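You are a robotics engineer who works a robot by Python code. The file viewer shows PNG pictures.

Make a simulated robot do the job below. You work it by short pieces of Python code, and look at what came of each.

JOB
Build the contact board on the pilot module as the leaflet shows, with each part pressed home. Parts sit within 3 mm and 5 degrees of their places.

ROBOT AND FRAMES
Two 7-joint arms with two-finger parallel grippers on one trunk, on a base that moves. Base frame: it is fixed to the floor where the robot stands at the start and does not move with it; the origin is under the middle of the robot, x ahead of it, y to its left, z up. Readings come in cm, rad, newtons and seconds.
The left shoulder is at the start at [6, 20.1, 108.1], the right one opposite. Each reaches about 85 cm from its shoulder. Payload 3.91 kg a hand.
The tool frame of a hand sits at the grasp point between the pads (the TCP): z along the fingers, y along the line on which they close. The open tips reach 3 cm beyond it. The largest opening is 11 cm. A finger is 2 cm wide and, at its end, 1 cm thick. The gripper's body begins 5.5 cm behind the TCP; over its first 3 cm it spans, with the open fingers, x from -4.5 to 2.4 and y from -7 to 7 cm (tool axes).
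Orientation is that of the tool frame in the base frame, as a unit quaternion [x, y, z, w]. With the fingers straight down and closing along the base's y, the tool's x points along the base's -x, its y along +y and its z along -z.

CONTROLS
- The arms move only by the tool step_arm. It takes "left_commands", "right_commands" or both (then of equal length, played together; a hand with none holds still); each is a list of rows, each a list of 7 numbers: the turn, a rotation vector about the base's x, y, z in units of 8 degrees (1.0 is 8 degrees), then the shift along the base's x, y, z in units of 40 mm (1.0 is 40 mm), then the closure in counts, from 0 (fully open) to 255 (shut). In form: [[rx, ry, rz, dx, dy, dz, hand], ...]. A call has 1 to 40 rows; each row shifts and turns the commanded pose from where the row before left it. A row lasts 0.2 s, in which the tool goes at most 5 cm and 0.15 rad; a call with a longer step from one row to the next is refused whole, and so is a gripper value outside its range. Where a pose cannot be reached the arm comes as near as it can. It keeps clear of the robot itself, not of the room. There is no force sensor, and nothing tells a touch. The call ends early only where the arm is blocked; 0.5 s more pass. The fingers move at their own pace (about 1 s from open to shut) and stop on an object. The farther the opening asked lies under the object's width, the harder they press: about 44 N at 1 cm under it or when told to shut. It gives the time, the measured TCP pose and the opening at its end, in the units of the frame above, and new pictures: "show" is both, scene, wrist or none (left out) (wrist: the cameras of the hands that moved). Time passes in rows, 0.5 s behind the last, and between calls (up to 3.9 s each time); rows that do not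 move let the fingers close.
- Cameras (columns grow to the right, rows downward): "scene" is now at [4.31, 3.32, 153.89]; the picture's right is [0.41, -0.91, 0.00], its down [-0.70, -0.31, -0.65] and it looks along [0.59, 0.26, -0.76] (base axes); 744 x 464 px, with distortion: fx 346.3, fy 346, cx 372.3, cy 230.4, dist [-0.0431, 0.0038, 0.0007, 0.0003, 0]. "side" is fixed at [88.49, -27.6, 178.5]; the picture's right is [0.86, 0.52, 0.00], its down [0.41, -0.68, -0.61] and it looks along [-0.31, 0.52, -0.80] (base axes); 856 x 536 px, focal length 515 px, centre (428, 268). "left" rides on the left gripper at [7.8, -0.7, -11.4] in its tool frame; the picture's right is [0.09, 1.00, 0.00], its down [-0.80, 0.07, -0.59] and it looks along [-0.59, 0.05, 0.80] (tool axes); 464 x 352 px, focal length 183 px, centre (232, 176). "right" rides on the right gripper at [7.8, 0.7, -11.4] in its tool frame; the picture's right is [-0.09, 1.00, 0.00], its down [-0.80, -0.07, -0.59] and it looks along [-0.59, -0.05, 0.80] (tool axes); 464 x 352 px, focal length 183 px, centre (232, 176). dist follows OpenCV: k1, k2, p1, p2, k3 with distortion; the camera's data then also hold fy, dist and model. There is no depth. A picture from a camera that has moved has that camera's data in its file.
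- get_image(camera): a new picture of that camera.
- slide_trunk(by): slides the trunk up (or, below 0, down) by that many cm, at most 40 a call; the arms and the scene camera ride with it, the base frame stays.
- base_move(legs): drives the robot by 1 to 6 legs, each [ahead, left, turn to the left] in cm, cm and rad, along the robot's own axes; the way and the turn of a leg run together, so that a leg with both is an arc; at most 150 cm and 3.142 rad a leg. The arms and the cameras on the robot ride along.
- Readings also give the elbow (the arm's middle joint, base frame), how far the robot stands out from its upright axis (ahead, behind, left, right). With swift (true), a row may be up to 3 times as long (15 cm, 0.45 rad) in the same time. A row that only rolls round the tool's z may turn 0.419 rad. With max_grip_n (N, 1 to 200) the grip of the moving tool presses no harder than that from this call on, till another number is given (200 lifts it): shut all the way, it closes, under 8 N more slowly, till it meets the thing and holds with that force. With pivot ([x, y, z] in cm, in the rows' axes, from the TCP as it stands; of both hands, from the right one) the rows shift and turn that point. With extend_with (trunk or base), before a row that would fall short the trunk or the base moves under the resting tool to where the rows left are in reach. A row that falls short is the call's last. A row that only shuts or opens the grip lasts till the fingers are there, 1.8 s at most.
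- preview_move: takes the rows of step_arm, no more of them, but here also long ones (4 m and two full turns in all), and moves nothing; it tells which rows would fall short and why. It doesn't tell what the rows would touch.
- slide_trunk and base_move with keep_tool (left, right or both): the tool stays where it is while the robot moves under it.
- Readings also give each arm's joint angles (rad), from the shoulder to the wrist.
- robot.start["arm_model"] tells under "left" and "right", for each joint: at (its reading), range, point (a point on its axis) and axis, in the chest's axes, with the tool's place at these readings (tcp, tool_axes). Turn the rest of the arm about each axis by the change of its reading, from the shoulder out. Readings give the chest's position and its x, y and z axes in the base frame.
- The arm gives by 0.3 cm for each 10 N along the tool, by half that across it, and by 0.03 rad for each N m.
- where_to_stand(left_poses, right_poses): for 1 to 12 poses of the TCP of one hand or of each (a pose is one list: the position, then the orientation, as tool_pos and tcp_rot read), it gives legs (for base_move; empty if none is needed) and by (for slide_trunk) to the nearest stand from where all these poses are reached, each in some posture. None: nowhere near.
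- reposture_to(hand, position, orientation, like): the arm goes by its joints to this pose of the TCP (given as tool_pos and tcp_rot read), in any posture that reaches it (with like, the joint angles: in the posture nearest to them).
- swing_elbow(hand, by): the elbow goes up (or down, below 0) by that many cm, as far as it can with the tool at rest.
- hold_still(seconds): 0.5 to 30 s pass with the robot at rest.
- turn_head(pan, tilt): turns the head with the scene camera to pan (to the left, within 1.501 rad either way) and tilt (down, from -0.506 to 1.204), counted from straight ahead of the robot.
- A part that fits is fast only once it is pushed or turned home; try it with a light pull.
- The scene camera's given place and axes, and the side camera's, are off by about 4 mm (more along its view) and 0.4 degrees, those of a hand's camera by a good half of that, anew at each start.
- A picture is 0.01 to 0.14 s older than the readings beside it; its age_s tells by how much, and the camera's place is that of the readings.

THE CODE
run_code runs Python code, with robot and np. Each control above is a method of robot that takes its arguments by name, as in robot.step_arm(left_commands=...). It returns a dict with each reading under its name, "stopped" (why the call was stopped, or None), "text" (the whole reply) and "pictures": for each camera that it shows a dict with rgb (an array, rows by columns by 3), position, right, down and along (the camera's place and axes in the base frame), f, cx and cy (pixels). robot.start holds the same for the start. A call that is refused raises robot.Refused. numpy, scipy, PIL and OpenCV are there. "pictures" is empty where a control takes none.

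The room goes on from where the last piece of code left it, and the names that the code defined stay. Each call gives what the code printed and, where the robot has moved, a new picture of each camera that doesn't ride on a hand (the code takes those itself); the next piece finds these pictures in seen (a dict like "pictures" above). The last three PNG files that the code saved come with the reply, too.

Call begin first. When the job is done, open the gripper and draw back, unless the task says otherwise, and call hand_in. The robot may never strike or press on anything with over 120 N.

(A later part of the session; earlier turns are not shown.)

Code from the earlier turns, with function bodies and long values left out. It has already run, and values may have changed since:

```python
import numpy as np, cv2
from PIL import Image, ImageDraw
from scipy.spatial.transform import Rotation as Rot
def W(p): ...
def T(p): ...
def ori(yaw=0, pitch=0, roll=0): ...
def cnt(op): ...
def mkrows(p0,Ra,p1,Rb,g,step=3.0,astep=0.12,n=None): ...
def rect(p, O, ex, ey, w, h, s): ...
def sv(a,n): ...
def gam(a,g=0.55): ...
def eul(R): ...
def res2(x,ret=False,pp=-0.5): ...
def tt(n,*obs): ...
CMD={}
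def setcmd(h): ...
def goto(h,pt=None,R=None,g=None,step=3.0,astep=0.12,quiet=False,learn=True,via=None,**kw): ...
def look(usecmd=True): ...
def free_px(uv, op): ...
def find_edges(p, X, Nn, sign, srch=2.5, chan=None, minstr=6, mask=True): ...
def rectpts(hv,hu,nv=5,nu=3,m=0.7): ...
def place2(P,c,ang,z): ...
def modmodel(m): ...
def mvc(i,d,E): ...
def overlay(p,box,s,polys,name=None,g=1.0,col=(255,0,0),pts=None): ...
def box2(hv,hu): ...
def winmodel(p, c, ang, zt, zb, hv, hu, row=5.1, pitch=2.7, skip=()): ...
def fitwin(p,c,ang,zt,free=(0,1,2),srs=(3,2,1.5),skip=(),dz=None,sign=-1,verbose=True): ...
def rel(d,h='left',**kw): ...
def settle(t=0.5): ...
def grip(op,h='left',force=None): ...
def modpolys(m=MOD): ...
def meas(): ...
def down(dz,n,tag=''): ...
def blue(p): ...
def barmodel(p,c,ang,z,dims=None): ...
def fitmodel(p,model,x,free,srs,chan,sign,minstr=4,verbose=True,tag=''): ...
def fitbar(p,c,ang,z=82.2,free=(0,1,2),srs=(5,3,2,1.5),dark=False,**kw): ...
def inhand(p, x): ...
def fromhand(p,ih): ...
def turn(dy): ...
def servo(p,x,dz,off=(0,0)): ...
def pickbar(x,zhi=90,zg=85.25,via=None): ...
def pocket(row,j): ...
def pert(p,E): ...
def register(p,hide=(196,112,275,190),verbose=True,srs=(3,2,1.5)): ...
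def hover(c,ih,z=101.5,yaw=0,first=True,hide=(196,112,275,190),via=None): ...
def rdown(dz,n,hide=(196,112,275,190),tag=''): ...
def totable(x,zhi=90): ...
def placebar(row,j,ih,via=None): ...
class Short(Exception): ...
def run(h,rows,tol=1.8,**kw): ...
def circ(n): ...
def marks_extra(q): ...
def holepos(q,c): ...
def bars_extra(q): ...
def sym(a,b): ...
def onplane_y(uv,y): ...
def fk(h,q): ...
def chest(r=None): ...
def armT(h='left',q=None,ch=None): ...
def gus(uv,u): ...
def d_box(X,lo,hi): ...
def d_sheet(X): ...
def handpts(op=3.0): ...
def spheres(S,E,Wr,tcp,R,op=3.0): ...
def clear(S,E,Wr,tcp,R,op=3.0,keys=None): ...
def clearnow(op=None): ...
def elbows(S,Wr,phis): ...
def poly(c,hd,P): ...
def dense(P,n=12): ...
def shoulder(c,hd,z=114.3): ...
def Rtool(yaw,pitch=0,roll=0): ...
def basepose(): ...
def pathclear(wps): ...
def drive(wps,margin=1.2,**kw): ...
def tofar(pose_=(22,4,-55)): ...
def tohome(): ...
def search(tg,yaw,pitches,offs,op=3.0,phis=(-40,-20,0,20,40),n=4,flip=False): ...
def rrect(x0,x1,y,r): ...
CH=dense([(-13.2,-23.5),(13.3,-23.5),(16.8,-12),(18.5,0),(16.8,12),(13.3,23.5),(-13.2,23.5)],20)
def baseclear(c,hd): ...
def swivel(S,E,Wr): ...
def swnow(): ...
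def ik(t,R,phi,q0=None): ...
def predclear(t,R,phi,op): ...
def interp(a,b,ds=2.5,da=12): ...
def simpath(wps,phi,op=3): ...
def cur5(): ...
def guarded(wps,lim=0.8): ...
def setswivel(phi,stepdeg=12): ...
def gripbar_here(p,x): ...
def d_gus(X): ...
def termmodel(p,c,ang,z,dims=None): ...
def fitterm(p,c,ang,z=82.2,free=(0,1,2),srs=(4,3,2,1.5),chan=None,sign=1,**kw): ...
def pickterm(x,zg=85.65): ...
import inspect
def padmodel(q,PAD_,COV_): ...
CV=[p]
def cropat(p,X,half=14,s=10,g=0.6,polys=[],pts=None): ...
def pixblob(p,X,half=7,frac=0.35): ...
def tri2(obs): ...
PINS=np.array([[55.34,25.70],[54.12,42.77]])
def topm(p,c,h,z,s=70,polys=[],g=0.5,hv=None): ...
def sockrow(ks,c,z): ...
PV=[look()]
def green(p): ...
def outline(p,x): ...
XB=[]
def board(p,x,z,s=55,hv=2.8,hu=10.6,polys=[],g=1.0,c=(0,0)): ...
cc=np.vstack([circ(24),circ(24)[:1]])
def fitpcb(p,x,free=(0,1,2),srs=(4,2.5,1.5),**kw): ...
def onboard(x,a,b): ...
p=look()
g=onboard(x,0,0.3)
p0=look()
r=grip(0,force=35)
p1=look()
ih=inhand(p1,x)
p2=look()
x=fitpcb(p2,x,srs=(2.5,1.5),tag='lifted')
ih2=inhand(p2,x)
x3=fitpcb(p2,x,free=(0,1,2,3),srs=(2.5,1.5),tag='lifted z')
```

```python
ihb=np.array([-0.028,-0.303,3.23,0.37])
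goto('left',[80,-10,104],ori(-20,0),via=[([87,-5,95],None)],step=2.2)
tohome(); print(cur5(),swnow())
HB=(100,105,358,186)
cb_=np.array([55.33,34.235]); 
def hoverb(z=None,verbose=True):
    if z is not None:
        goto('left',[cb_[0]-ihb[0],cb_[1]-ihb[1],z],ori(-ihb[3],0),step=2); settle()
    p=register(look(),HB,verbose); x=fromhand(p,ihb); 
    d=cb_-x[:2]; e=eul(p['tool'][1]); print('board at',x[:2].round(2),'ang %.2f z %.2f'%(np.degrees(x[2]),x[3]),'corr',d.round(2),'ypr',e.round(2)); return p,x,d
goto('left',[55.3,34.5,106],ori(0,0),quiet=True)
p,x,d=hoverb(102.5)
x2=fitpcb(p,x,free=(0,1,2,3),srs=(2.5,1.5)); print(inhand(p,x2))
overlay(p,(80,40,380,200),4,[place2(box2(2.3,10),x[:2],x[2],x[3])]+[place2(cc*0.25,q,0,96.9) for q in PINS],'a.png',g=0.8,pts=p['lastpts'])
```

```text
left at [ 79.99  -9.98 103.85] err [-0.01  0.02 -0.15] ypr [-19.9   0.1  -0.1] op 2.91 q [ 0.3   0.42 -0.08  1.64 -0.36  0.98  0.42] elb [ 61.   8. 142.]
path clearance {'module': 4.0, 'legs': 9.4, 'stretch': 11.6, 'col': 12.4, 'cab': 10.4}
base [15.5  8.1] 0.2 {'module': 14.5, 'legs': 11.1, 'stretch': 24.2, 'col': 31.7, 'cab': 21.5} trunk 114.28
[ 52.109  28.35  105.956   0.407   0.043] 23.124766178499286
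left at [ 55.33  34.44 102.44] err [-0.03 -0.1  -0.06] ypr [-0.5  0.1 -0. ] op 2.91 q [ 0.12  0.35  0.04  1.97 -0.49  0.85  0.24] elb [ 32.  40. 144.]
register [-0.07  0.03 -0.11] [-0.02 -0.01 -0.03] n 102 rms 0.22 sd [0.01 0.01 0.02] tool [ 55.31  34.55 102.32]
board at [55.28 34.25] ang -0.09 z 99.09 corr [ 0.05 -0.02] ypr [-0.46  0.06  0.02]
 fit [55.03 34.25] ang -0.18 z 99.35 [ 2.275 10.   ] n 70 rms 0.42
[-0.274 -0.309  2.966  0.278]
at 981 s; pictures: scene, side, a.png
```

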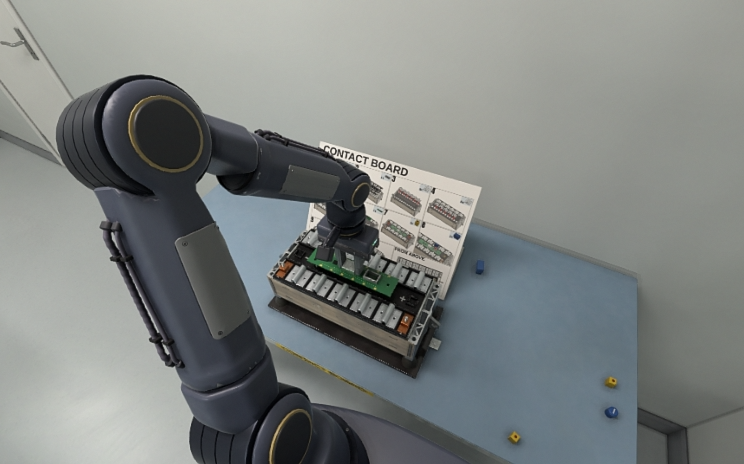

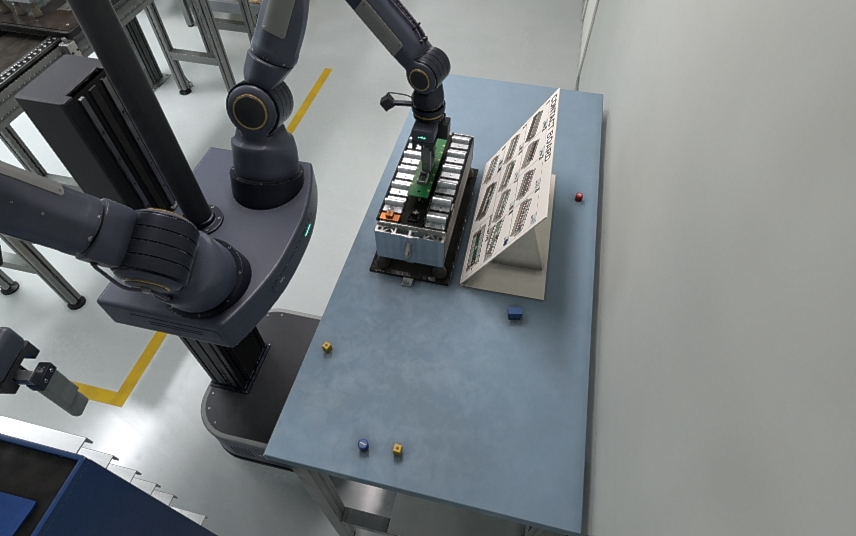

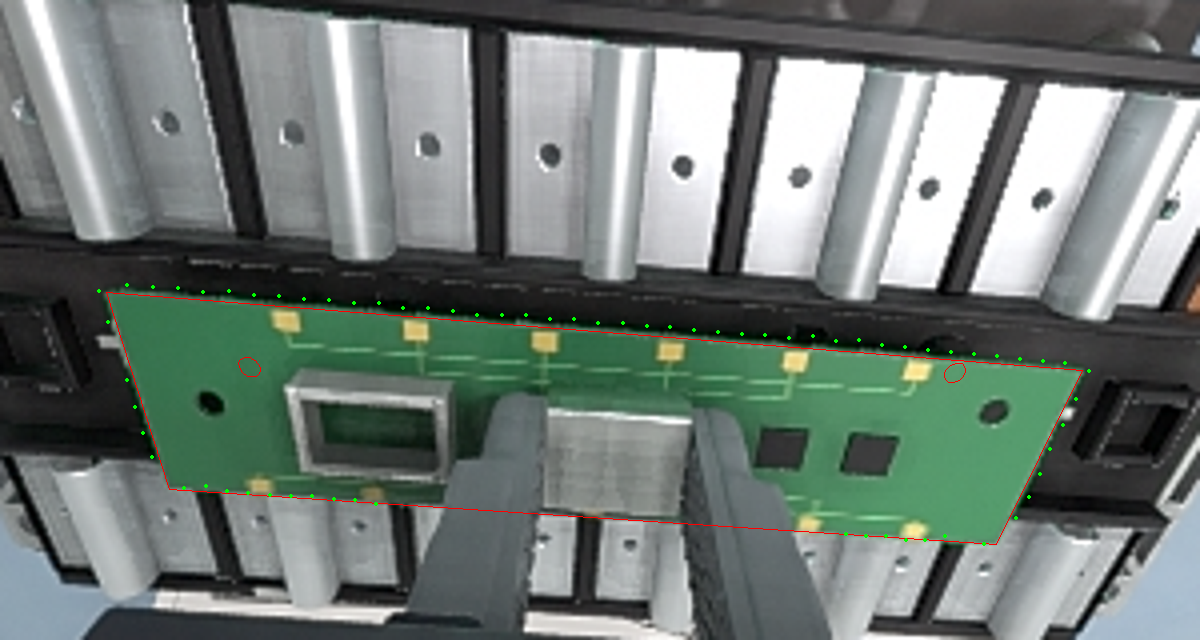

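```python
def corrb(p,x,d,z,k=1.0):
    e=eul(p['tool'][1]); dz=z-T(p['tool'][0])[2]
    R=Rot.from_euler('z',-np.degrees(x[2])*k,degrees=True)*CMD['left'][1]
    goto('left',T(CMD['left'][0])+[d[0]*k,d[1]*k,dz],R,step=0.6,quiet=True,learn=False); settle()
def holeview(p,x):
    H=[onboard(x,0,-8.5),onboard(x,-1.2,8.5)]
    return np.hstack([cropat(p,np.r_[h,x[3]],half=12,s=12,g=0.8,polys=[place2(cc*0.32,h,0,x[3]),place2(cc*0.1,q,0,97.1)]) for h,q in zip(H,PINS)])
corrb(p,x,d,100.9)
p,x,d=hoverb()
A=[holeview(p,x)]
if np.abs(d).max()>0.03 or abs(np.degrees(x[2]))>0.1:
    corrb(p,x,d,100.75,0.8); p,x,d=hoverb(); A.append(holeview(p,x))
sv(np.hstack(A),'b.png')
overlay(p,(80,40,380,200),4,[place2(box2(2.3,10),x[:2],x[2],x[3])],'a.png',g=0.8)
```

```text
register [-0.13  0.03 -0.1 ] [ 0.01 -0.03 -0.01] n 121 rms 0.25 sd [0.01 0.01 0.01] tool [ 55.3   34.55 100.98]
board at [55.27 34.25] ang -0.10 z 97.75 corr [ 0.06 -0.01] ypr [-0.47  0.13  0.01]
register [-0.08  0.03 -0.12] [ 0.01 -0.03  0.02] n 121 rms 0.28 sd [0.01 0.01 0.01] tool [ 55.37  34.52 100.72]
board at [55.34 34.22] ang -0.09 z 97.49 corr [-0.01  0.02] ypr [-0.46  0.08  0.02]
at 984 s; pictures: scene, side, b.png, a.png
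```

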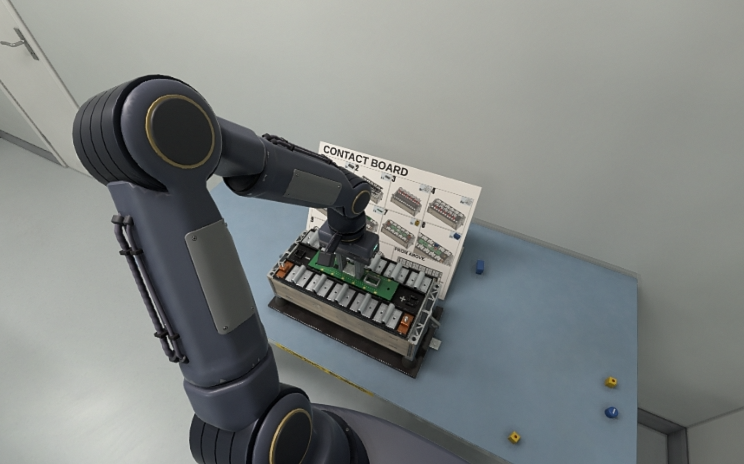

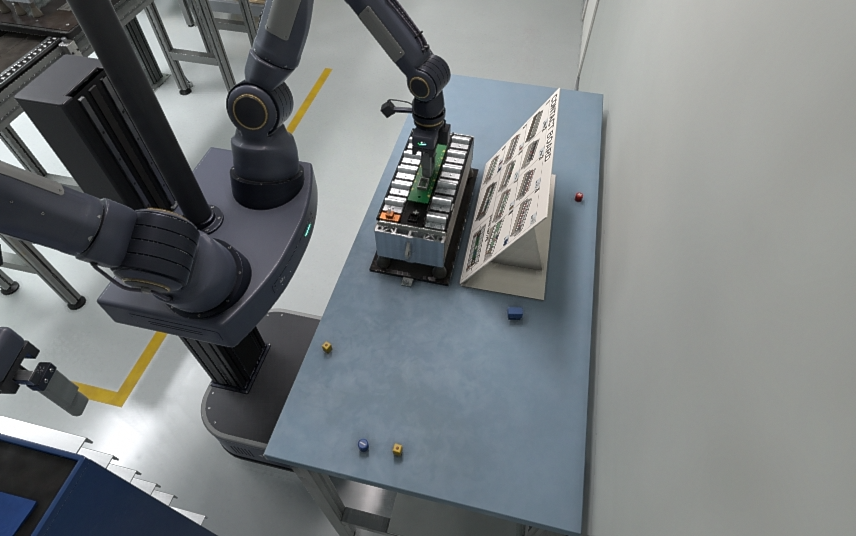

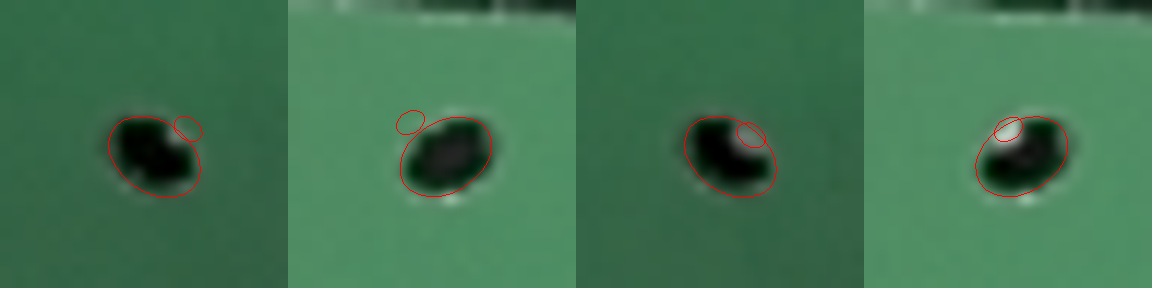

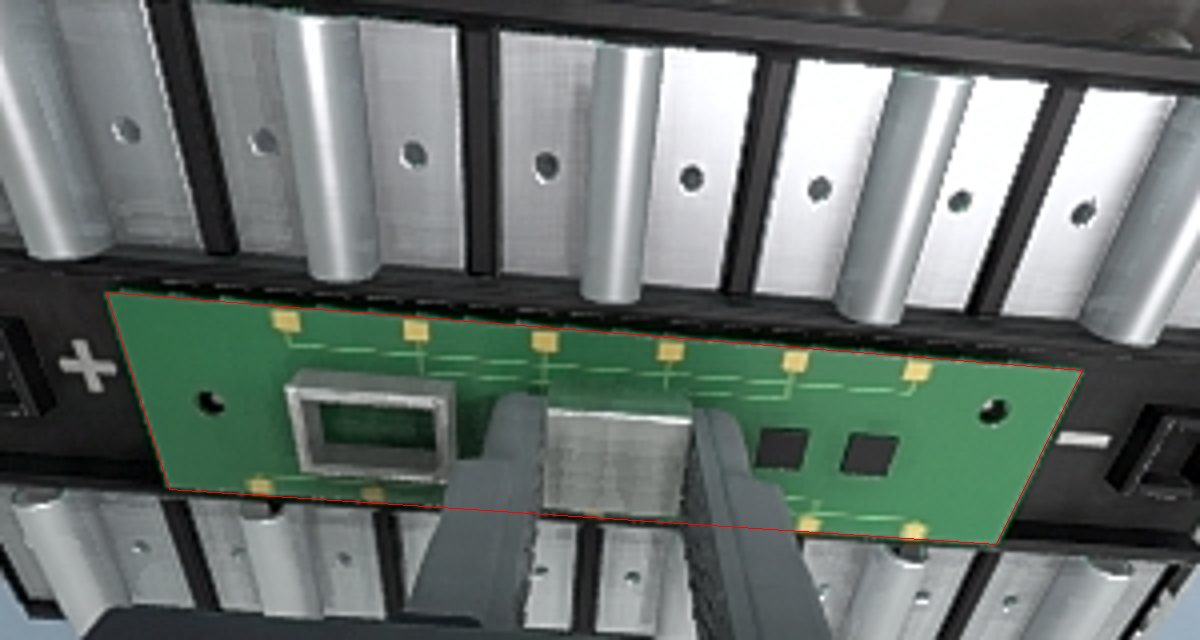

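```python
o=rdown(0.2,6,hide=HB)
sv(np.vstack([np.hstack([holeview(q,fromhand(q,ihb)) for q in o[i:i+2]]) for i in (0,2,4)]),'b.png')
q=o[-1]; x=fromhand(q,ihb); overlay(q,(80,40,380,200),4,[place2(box2(2.3,10),x[:2],x[2],x[3])],'a.png',g=0.8)
```

```text
cmd z 100.64 tool [ 55.41  34.59 100.57] dz -0.07 ypr [-0.43  0.08  0.  ] op 2.91 n 123 rms 0.28
 cmd z 100.44 tool [ 55.43  34.49 100.37] dz -0.07 ypr [-0.44  0.17 -0.01] op 2.91 n 127 rms 0.28
 cmd z 100.24 tool [ 55.42  34.52 100.12] dz -0.12 ypr [-0.41  0.09 -0.  ] op 2.91 n 133 rms 0.28
 cmd z 100.04 tool [55.41 34.47 99.94] dz -0.10 ypr [-0.48  0.07  0.  ] op 2.91 n 137 rms 0.30
 cmd z 99.84 tool [55.39 34.51 99.9 ] dz 0.06 ypr [-0.34  0.1   0.05] op 2.91 n 138 rms 0.29
 cmd z 99.64 tool [55.39 34.51 99.9 ] dz 0.26 ypr [-0.35  0.12  0.05] op 2.91 n 136 rms 0.29
at 987 s; pictures: scene, side, b.png, a.png
```

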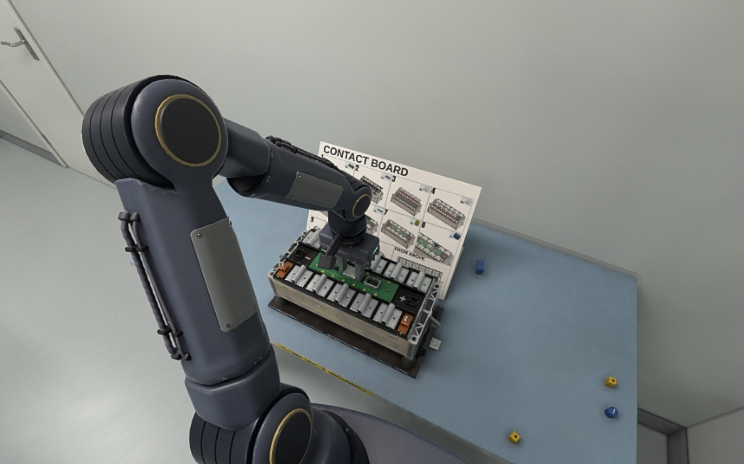

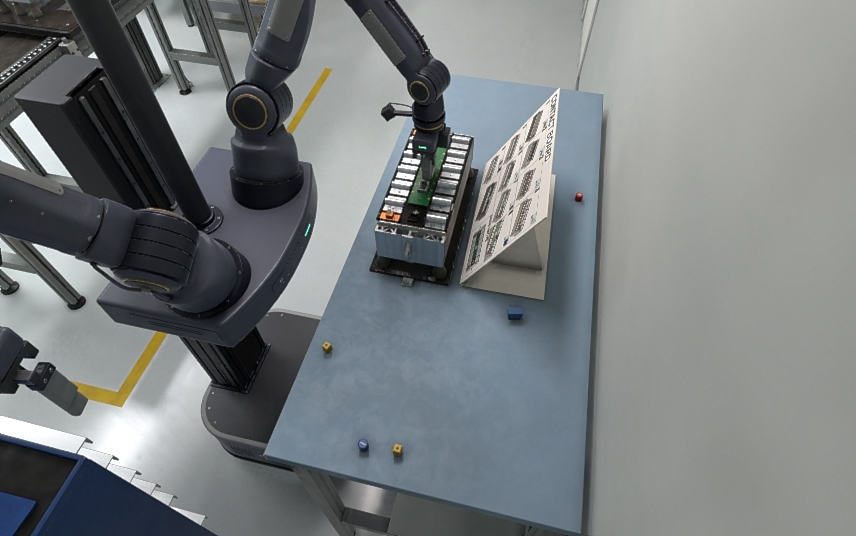

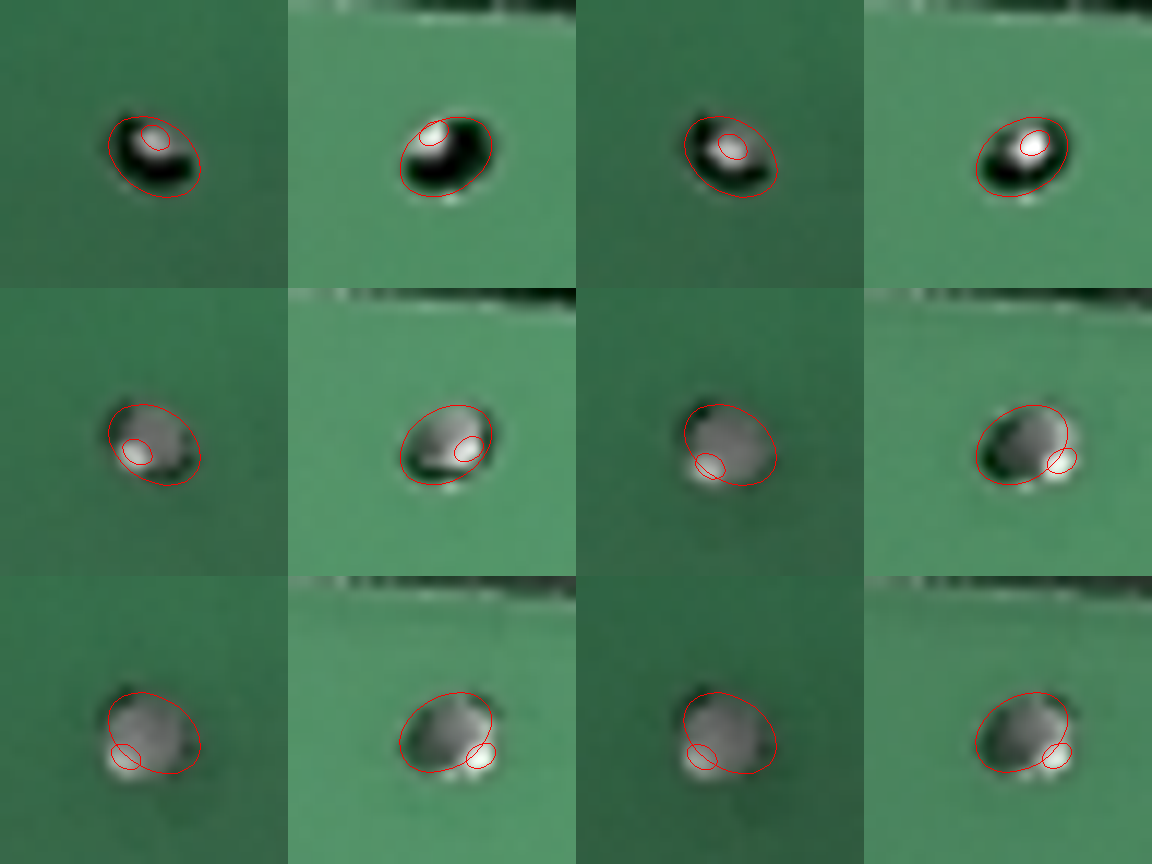

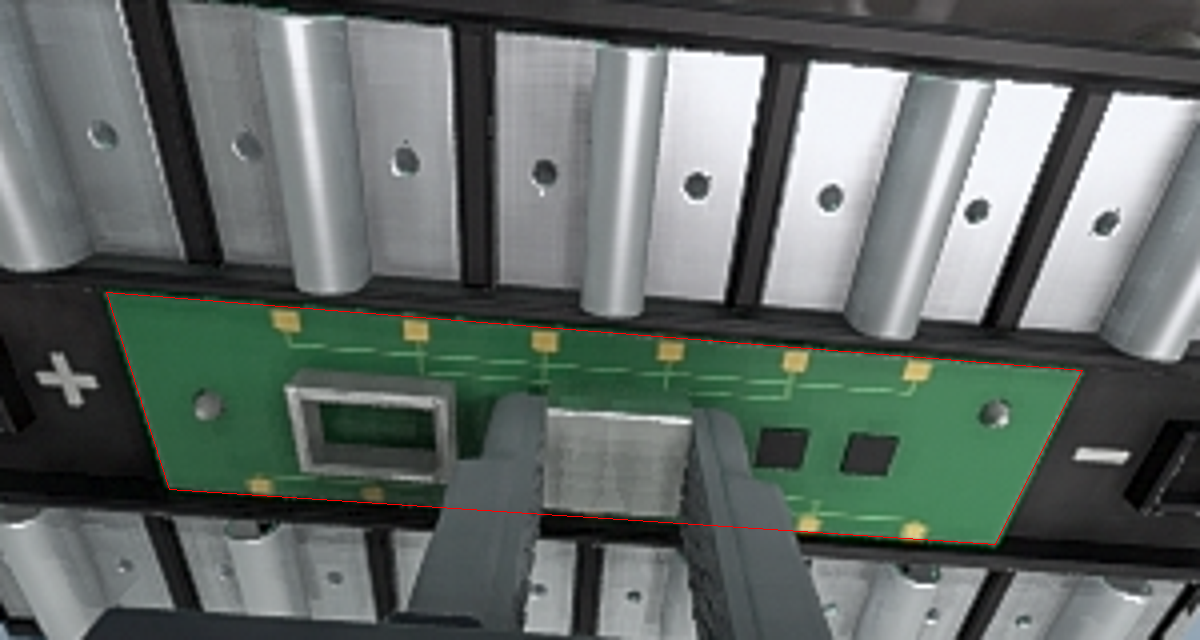

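```python
o2=rdown(0.28,3,hide=HB)
q=o2[-1]; x=fromhand(q,ihb); print(x)
sv(np.hstack([holeview(q,fromhand(q,ihb)) for q in (o[-1],o2[-1])]),'b.png')
# boss height from the survey views: outline at two heights
sv(np.vstack([np.hstack([cropat(CV[k],np.r_[PINS[j],96.4],half=12,s=8,polys=[place2(cc*0.66,PINS[j],0,z)]) for k,j in [(4,1),(5,1),(6,1),(5,0),(4,0),(3,0)]]) for z in (96.5,96.03)]),'a.png')
```

```text
cmd z 99.36 tool [55.38 34.51 99.9 ] dz 0.54 ypr [-0.35  0.17  0.01] op 2.91 n 138 rms 0.30
 cmd z 99.08 tool [55.38 34.51 99.9 ] dz 0.82 ypr [-0.35  0.18  0.02] op 2.91 n 136 rms 0.30
 cmd z 98.80 tool [55.38 34.51 99.9 ] dz 1.10 ypr [-0.35  0.19  0.02] op 2.91 n 137 rms 0.30
[55.362 34.209  0.    96.671]
at 989 s; pictures: scene, side, b.png, a.png
```

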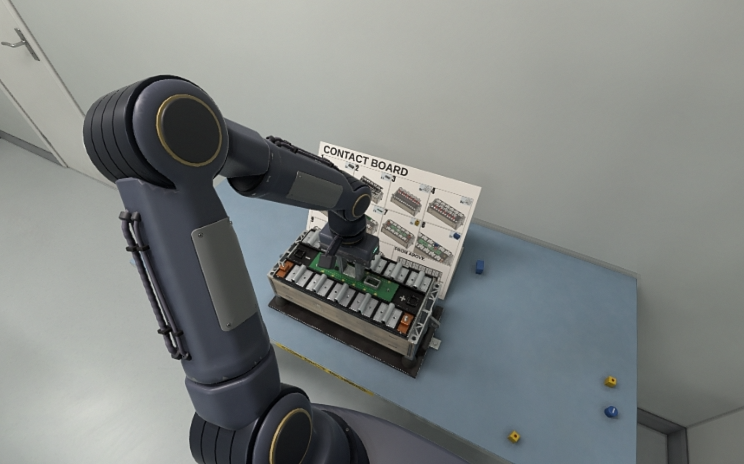

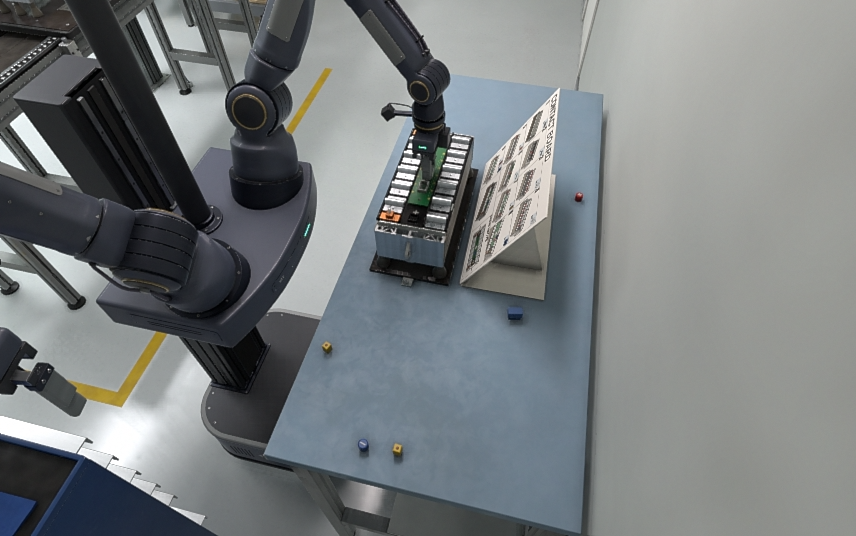

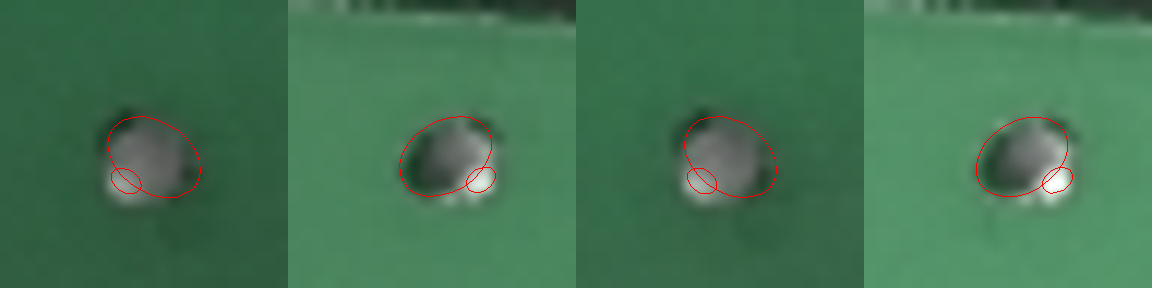

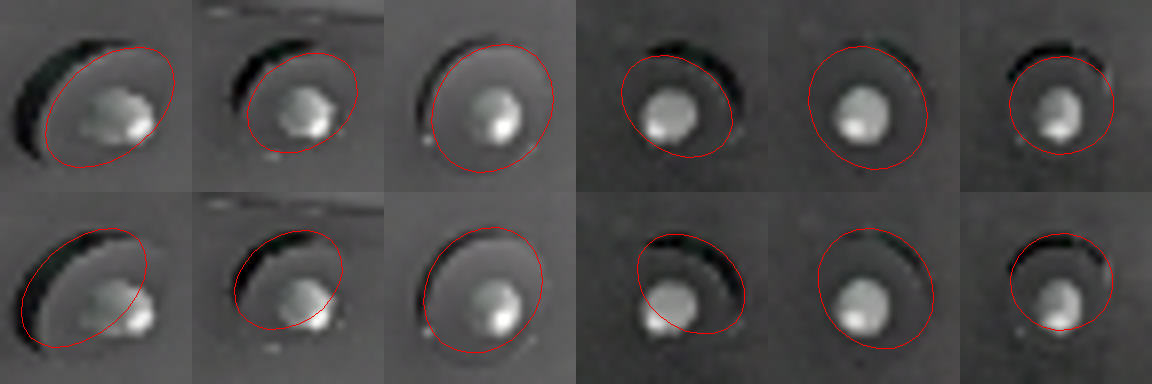

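```python
o3=rdown(-0.6,1,hide=HB)+rdown(-0.5,1,hide=HB)+rdown(-0.12,2,hide=HB)
```

```text
cmd z 99.40 tool [55.38 34.51 99.9 ] dz 0.50 ypr [-0.35  0.17  0.01] op 2.91 n 138 rms 0.30
 cmd z 99.90 tool [55.38 34.51 99.9 ] dz 0.00 ypr [-0.35  0.13  0.01] op 2.91 n 136 rms 0.30
 cmd z 100.02 tool [55.38 34.51 99.9 ] dz -0.12 ypr [-0.35  0.13  0.01] op 2.91 n 138 rms 0.30
 cmd z 100.14 tool [55.39 34.51 99.9 ] dz -0.24 ypr [-0.34  0.12  0.01] op 2.91 n 138 rms 0.32
at 992 s; pictures: scene, side
```

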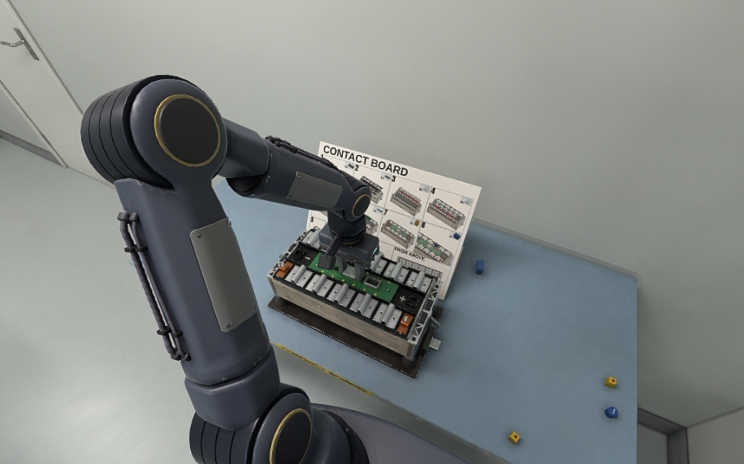

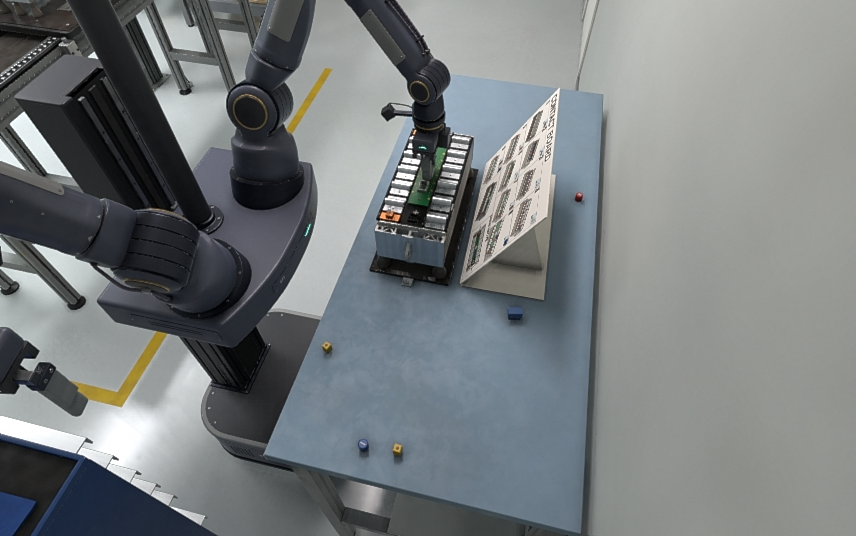

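```python
rdown(0.5,2,hide=HB)
rel([0,0,0.82],learn=False,quiet=True,step=0.4)
grip(3.8)
rel([0,0,2.8],step=0.8,learn=False,quiet=True); grip(8)
p=register(look(),None); XP=np.array([55.36,34.21,0,96.67])
overlay(p,(80,40,380,200),4,[place2(box2(2.3,10),XP[:2],0,XP[3]),place2(box2(1,1.6)+[0,-4.8],XP[:2],0,97.57)],'a.png',g=0.8)
BV=[p]
for (v,u) in [(55.4,29.4),(58.5,28.5),(56,24),(58.5,36)]:
    goto('left',[v,u,102.7],ori(0,0),quiet=True); settle(); BV.append(register(look(),None))
SK=np.array([55.36,29.41])
sv(np.vstack([np.hstack([topm(q,SK,2.3,z,s=52,g=0.8,hv=1.7,polys=[box2(1,1.6)+SK,box2(.72,1.32)+SK]) for q in BV]) for z in (97.67,97.57,97.47,96.67)]),'b.png')
```

```text
cmd z 99.64 tool [55.38 34.51 99.9 ] dz 0.26 ypr [-0.35  0.14  0.01] op 2.91 n 136 rms 0.31
 cmd z 99.14 tool [55.38 34.5  99.9 ] dz 0.76 ypr [-0.31  0.2   0.11] op 2.91 n 136 rms 0.30
opening 3.8
opening 8.03
register [-0.05  0.04 -0.05] [ 0.05 -0.17 -0.03] n 205 rms 0.30 sd [0.02 0.01 0.01] tool [ 55.41  34.58 102.72]
register [-0.   -0.03 -0.07] [ 0.   -0.1   0.01] n 184 rms 0.27 sd [0.02 0.01 0.02] tool [ 55.49  29.32 102.72]
register [-0.05 -0.02 -0.11] [ 0.   -0.12  0.03] n 207 rms 0.41 sd [0.02 0.01 0.02] tool [ 58.46  28.43 102.66]
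register [-0.04  0.04 -0.11] [-0.   -0.15 -0.01] n 157 rms 0.29 sd [0.02 0.01 0.02] tool [ 56.    24.17 102.57]
register [-0.09  0.05 -0.13] [ 0.04 -0.1  -0.08] n 216 rms 0.39 sd [0.01 0.01 0.01] tool [ 58.39  35.95 102.48]
at 1004 s; pictures: scene, side, a.png, b.png
```

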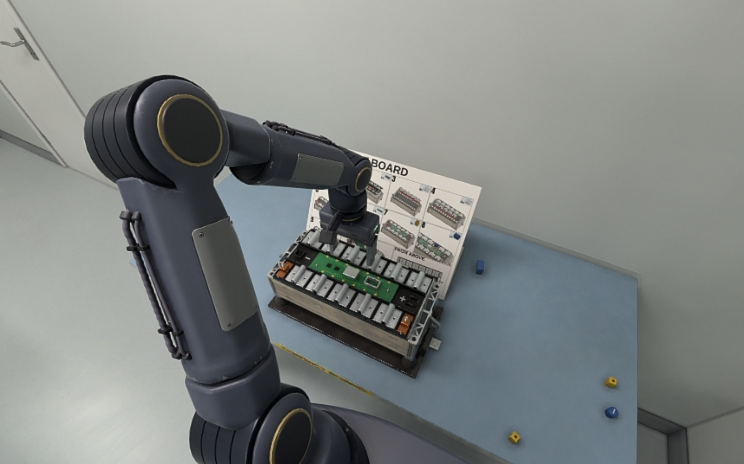

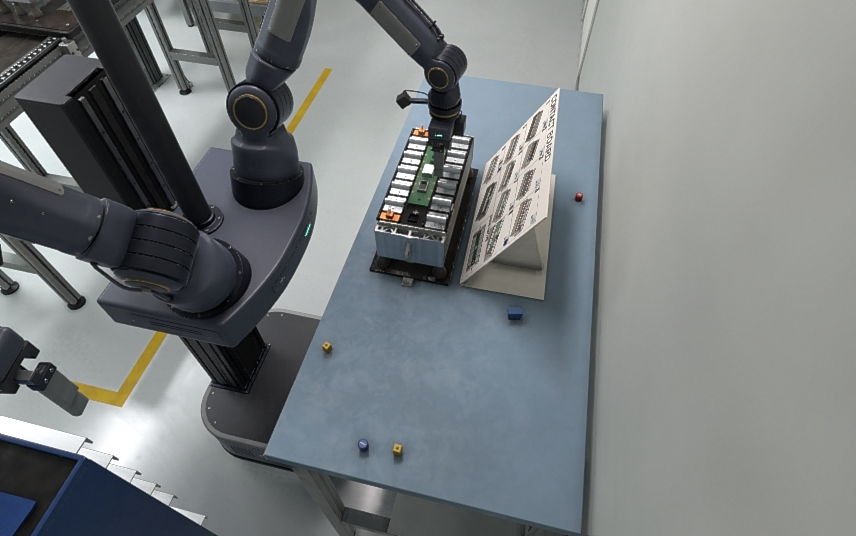

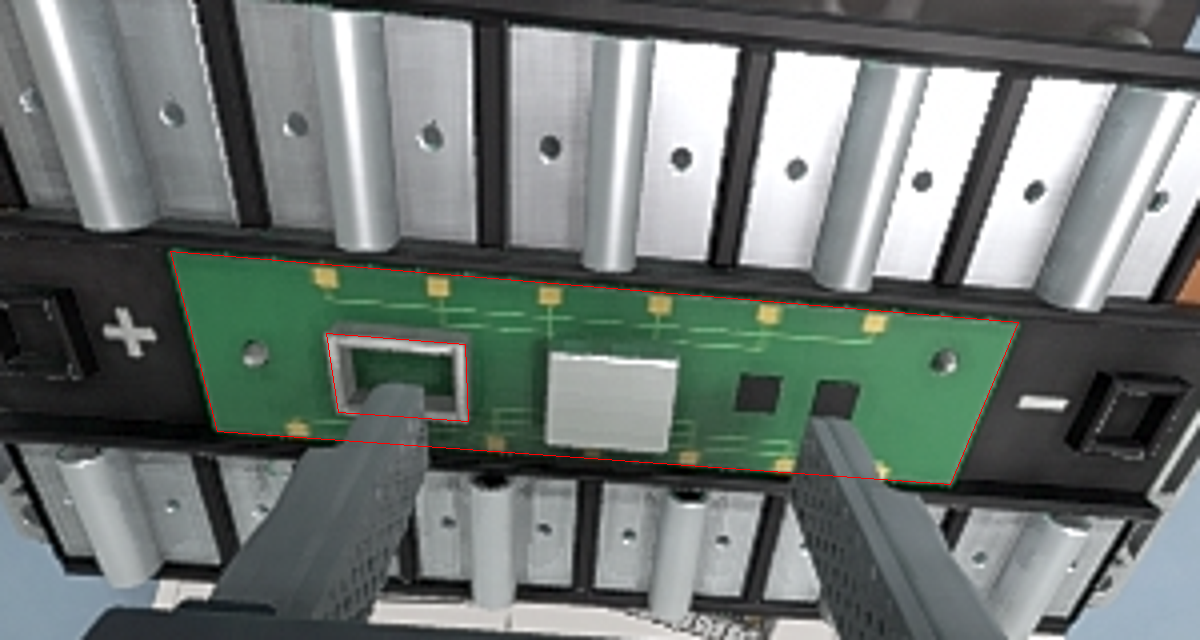

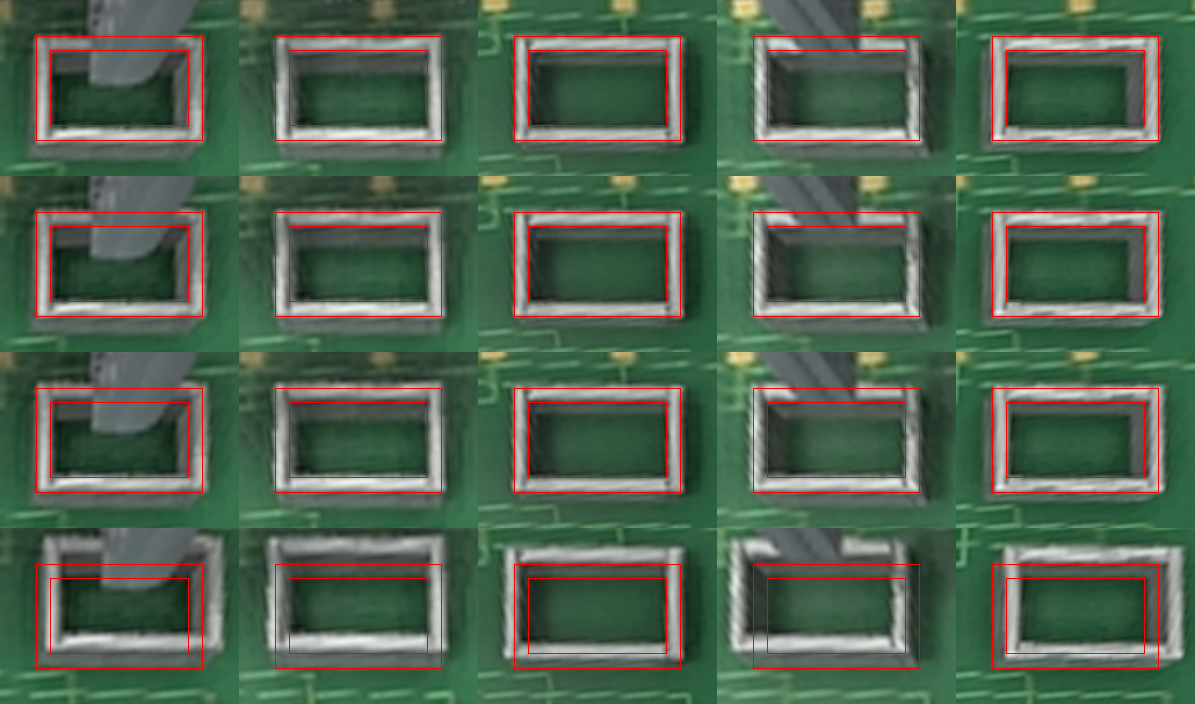

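```python
SK=np.array([55.35,29.40])
print(CH, basepose())
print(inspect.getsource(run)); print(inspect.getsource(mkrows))
goto('left',[52,22,105],ori(0,0),via=[([58.4,36,105],None)],quiet=True)
def prev(wps,g=0):
    p0,Ra,_=CMD['left']; rows=[]
    for w in wps:
        R=ori(w[3],w[4]); rows+=mkrows(p0,Ra,W(w[:3]),R,g,8,0.3); p0,Ra=W(w[:3]),R
    r=robot.preview_move(left_commands=rows); print(r['text'][:700])
prev([(48,-4,104,-20,0),(43.6,-7.8,92,-20,0),(43.6,-7.8,86,-20,0)])
prev([(55,-10,104,-20,0),(63.3,-24.8,92,-20,0),(63.3,-24.8,86,-20,0)])
```

```text
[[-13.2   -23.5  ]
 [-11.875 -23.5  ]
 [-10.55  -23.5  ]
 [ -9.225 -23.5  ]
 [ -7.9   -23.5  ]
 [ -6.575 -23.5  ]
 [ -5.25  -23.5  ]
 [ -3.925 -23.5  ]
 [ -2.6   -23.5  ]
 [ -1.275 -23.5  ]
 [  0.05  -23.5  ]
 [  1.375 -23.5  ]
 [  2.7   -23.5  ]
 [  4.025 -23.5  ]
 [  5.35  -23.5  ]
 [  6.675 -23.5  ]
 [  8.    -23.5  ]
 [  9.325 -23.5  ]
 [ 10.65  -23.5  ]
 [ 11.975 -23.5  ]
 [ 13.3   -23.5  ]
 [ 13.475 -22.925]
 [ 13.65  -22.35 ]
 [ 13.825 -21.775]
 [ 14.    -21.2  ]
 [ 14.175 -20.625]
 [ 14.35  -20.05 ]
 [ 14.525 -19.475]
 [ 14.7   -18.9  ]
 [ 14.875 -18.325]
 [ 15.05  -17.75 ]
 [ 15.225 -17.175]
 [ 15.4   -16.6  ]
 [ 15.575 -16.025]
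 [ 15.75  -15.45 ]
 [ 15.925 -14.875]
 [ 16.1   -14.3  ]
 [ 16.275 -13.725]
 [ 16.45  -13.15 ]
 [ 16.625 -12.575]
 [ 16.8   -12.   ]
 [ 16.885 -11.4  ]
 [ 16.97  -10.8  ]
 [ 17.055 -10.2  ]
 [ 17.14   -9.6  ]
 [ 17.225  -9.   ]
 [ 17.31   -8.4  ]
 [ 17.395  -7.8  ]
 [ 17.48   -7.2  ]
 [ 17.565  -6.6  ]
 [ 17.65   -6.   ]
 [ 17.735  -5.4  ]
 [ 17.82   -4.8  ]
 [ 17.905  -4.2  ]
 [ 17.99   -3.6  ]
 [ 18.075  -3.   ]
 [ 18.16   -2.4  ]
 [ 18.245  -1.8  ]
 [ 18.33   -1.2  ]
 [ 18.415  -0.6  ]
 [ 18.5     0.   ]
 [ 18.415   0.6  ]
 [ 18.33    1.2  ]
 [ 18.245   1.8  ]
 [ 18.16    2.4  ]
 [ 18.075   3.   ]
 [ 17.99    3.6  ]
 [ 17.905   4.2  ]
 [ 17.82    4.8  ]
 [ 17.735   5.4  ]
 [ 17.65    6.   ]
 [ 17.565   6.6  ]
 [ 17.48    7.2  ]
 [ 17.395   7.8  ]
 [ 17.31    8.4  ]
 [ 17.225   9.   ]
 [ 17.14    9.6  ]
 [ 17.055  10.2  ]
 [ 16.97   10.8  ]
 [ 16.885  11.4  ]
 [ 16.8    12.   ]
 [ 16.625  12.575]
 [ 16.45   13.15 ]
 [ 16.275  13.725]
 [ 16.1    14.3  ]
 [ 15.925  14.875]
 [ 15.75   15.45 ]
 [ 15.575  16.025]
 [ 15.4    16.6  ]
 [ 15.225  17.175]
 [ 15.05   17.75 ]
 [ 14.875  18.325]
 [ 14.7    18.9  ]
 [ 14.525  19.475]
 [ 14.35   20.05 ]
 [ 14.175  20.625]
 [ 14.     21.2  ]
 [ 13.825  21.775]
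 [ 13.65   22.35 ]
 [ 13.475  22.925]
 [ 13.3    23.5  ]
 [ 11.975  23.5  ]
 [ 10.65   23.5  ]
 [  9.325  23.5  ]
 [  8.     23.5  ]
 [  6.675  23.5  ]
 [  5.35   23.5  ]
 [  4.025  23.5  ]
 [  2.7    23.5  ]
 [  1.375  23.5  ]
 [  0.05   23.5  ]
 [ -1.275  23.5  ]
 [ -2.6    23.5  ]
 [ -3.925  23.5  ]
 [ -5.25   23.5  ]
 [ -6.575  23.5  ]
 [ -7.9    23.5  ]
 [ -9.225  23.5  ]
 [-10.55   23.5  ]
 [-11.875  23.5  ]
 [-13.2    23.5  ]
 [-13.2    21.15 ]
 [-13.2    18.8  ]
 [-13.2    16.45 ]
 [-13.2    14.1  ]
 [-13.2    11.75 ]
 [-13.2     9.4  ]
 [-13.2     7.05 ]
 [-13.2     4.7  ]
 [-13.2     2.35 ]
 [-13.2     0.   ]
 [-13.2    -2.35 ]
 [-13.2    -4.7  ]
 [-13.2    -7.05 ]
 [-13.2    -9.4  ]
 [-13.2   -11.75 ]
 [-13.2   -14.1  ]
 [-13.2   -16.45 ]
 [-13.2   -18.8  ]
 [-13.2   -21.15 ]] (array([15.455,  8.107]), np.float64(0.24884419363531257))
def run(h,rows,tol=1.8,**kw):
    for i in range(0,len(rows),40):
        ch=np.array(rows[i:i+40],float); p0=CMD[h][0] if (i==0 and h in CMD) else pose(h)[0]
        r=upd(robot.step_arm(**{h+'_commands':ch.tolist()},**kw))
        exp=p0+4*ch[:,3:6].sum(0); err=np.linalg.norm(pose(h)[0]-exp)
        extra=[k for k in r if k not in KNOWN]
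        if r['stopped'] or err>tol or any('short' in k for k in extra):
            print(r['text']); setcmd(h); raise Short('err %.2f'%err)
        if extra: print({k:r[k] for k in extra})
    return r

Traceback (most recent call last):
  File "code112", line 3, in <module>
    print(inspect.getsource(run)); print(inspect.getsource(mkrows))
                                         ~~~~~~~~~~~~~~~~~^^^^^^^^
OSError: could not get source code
at 1004 s; pictures: none, as the robot has not moved
```

```python
goto('left',[52,22,105],ori(0,0),via=[([58.4,36,105],None)],quiet=True)
def prev(wps,g=0):
    p0,Ra,_=CMD['left']; rows=[]
    for w in wps:
        R=ori(w[3],w[4]); rows+=mkrows(p0,Ra,W(w[:3]),R,g,8,0.3); p0,Ra=W(w[:3]),R
    r=robot.preview_move(left_commands=rows); print(r['text'][:500])
prev([(48,-4,104,-20,0),(43.6,-7.8,92,-20,0),(43.6,-7.8,86,-20,0)])
prev([(55,-10,104,-20,0),(63.3,-24.8,92,-20,0),(63.3,-24.8,86,-20,0)])
print(armT()[0][1])
```

```text
every row is in reach
left hand would fall short: row 8, 9 (row 8: joint 4 at its end (1 is at the shoulder); short by 3.1 cm and 0.0 rad; no clear posture reaches the last pose from here; it does with the base 7.1 cm ahead and -7.1 to the left; it does with the tool turned by [-0.017, -0.524, 0.0] rad about the base axes; with extend_with the robot looks for a place from which the rows are in reach)
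[ 21.079  28.046 114.318]
at 1006 s; pictures: scene, side
```

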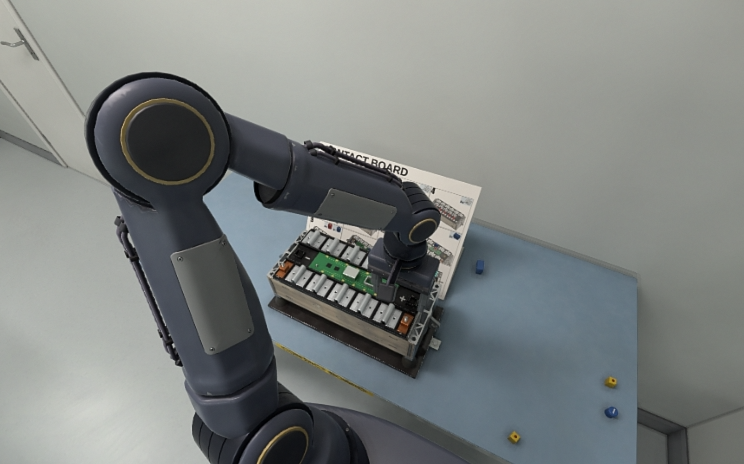

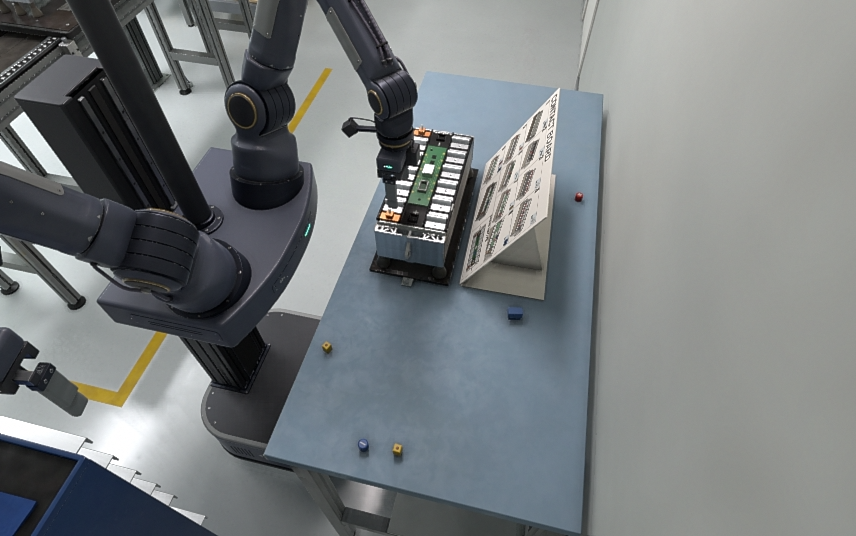

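```python
goto('left',[46,-7.8,91],ori(0,0),g=cnt(6),via=[([50,-5,104],None)]); settle(); SV=[look()]
for w in [(48,-11,89),(44,-4.5,89)]:
    goto('left',w,ori(0,0),quiet=True); settle(); SV.append(look())
s1=np.array([43.6,-7.8])
sv(np.hstack([cropat(q,np.r_[s1,83],half=25,s=8,g=0.9) for q in SV]),'a.png')
sv(np.vstack([np.hstack([topm(q,s1,2.5,z,s=70,g=0.9,polys=[box2(.75,.75)+s1]) for q in SV]) for z in (84.2,82.0)]),'b.png')
```

```text
left at [45.98 -7.83 90.81] err [-0.02 -0.03 -0.19] ypr [ 0.2 -0.  -0.1] op 6.03 q [-0.82  1.14  0.14  1.67 -0.55  0.69  1.39] elb [ 42.  12. 135.]
at 1012 s; pictures: scene, side, a.png, b.png
```

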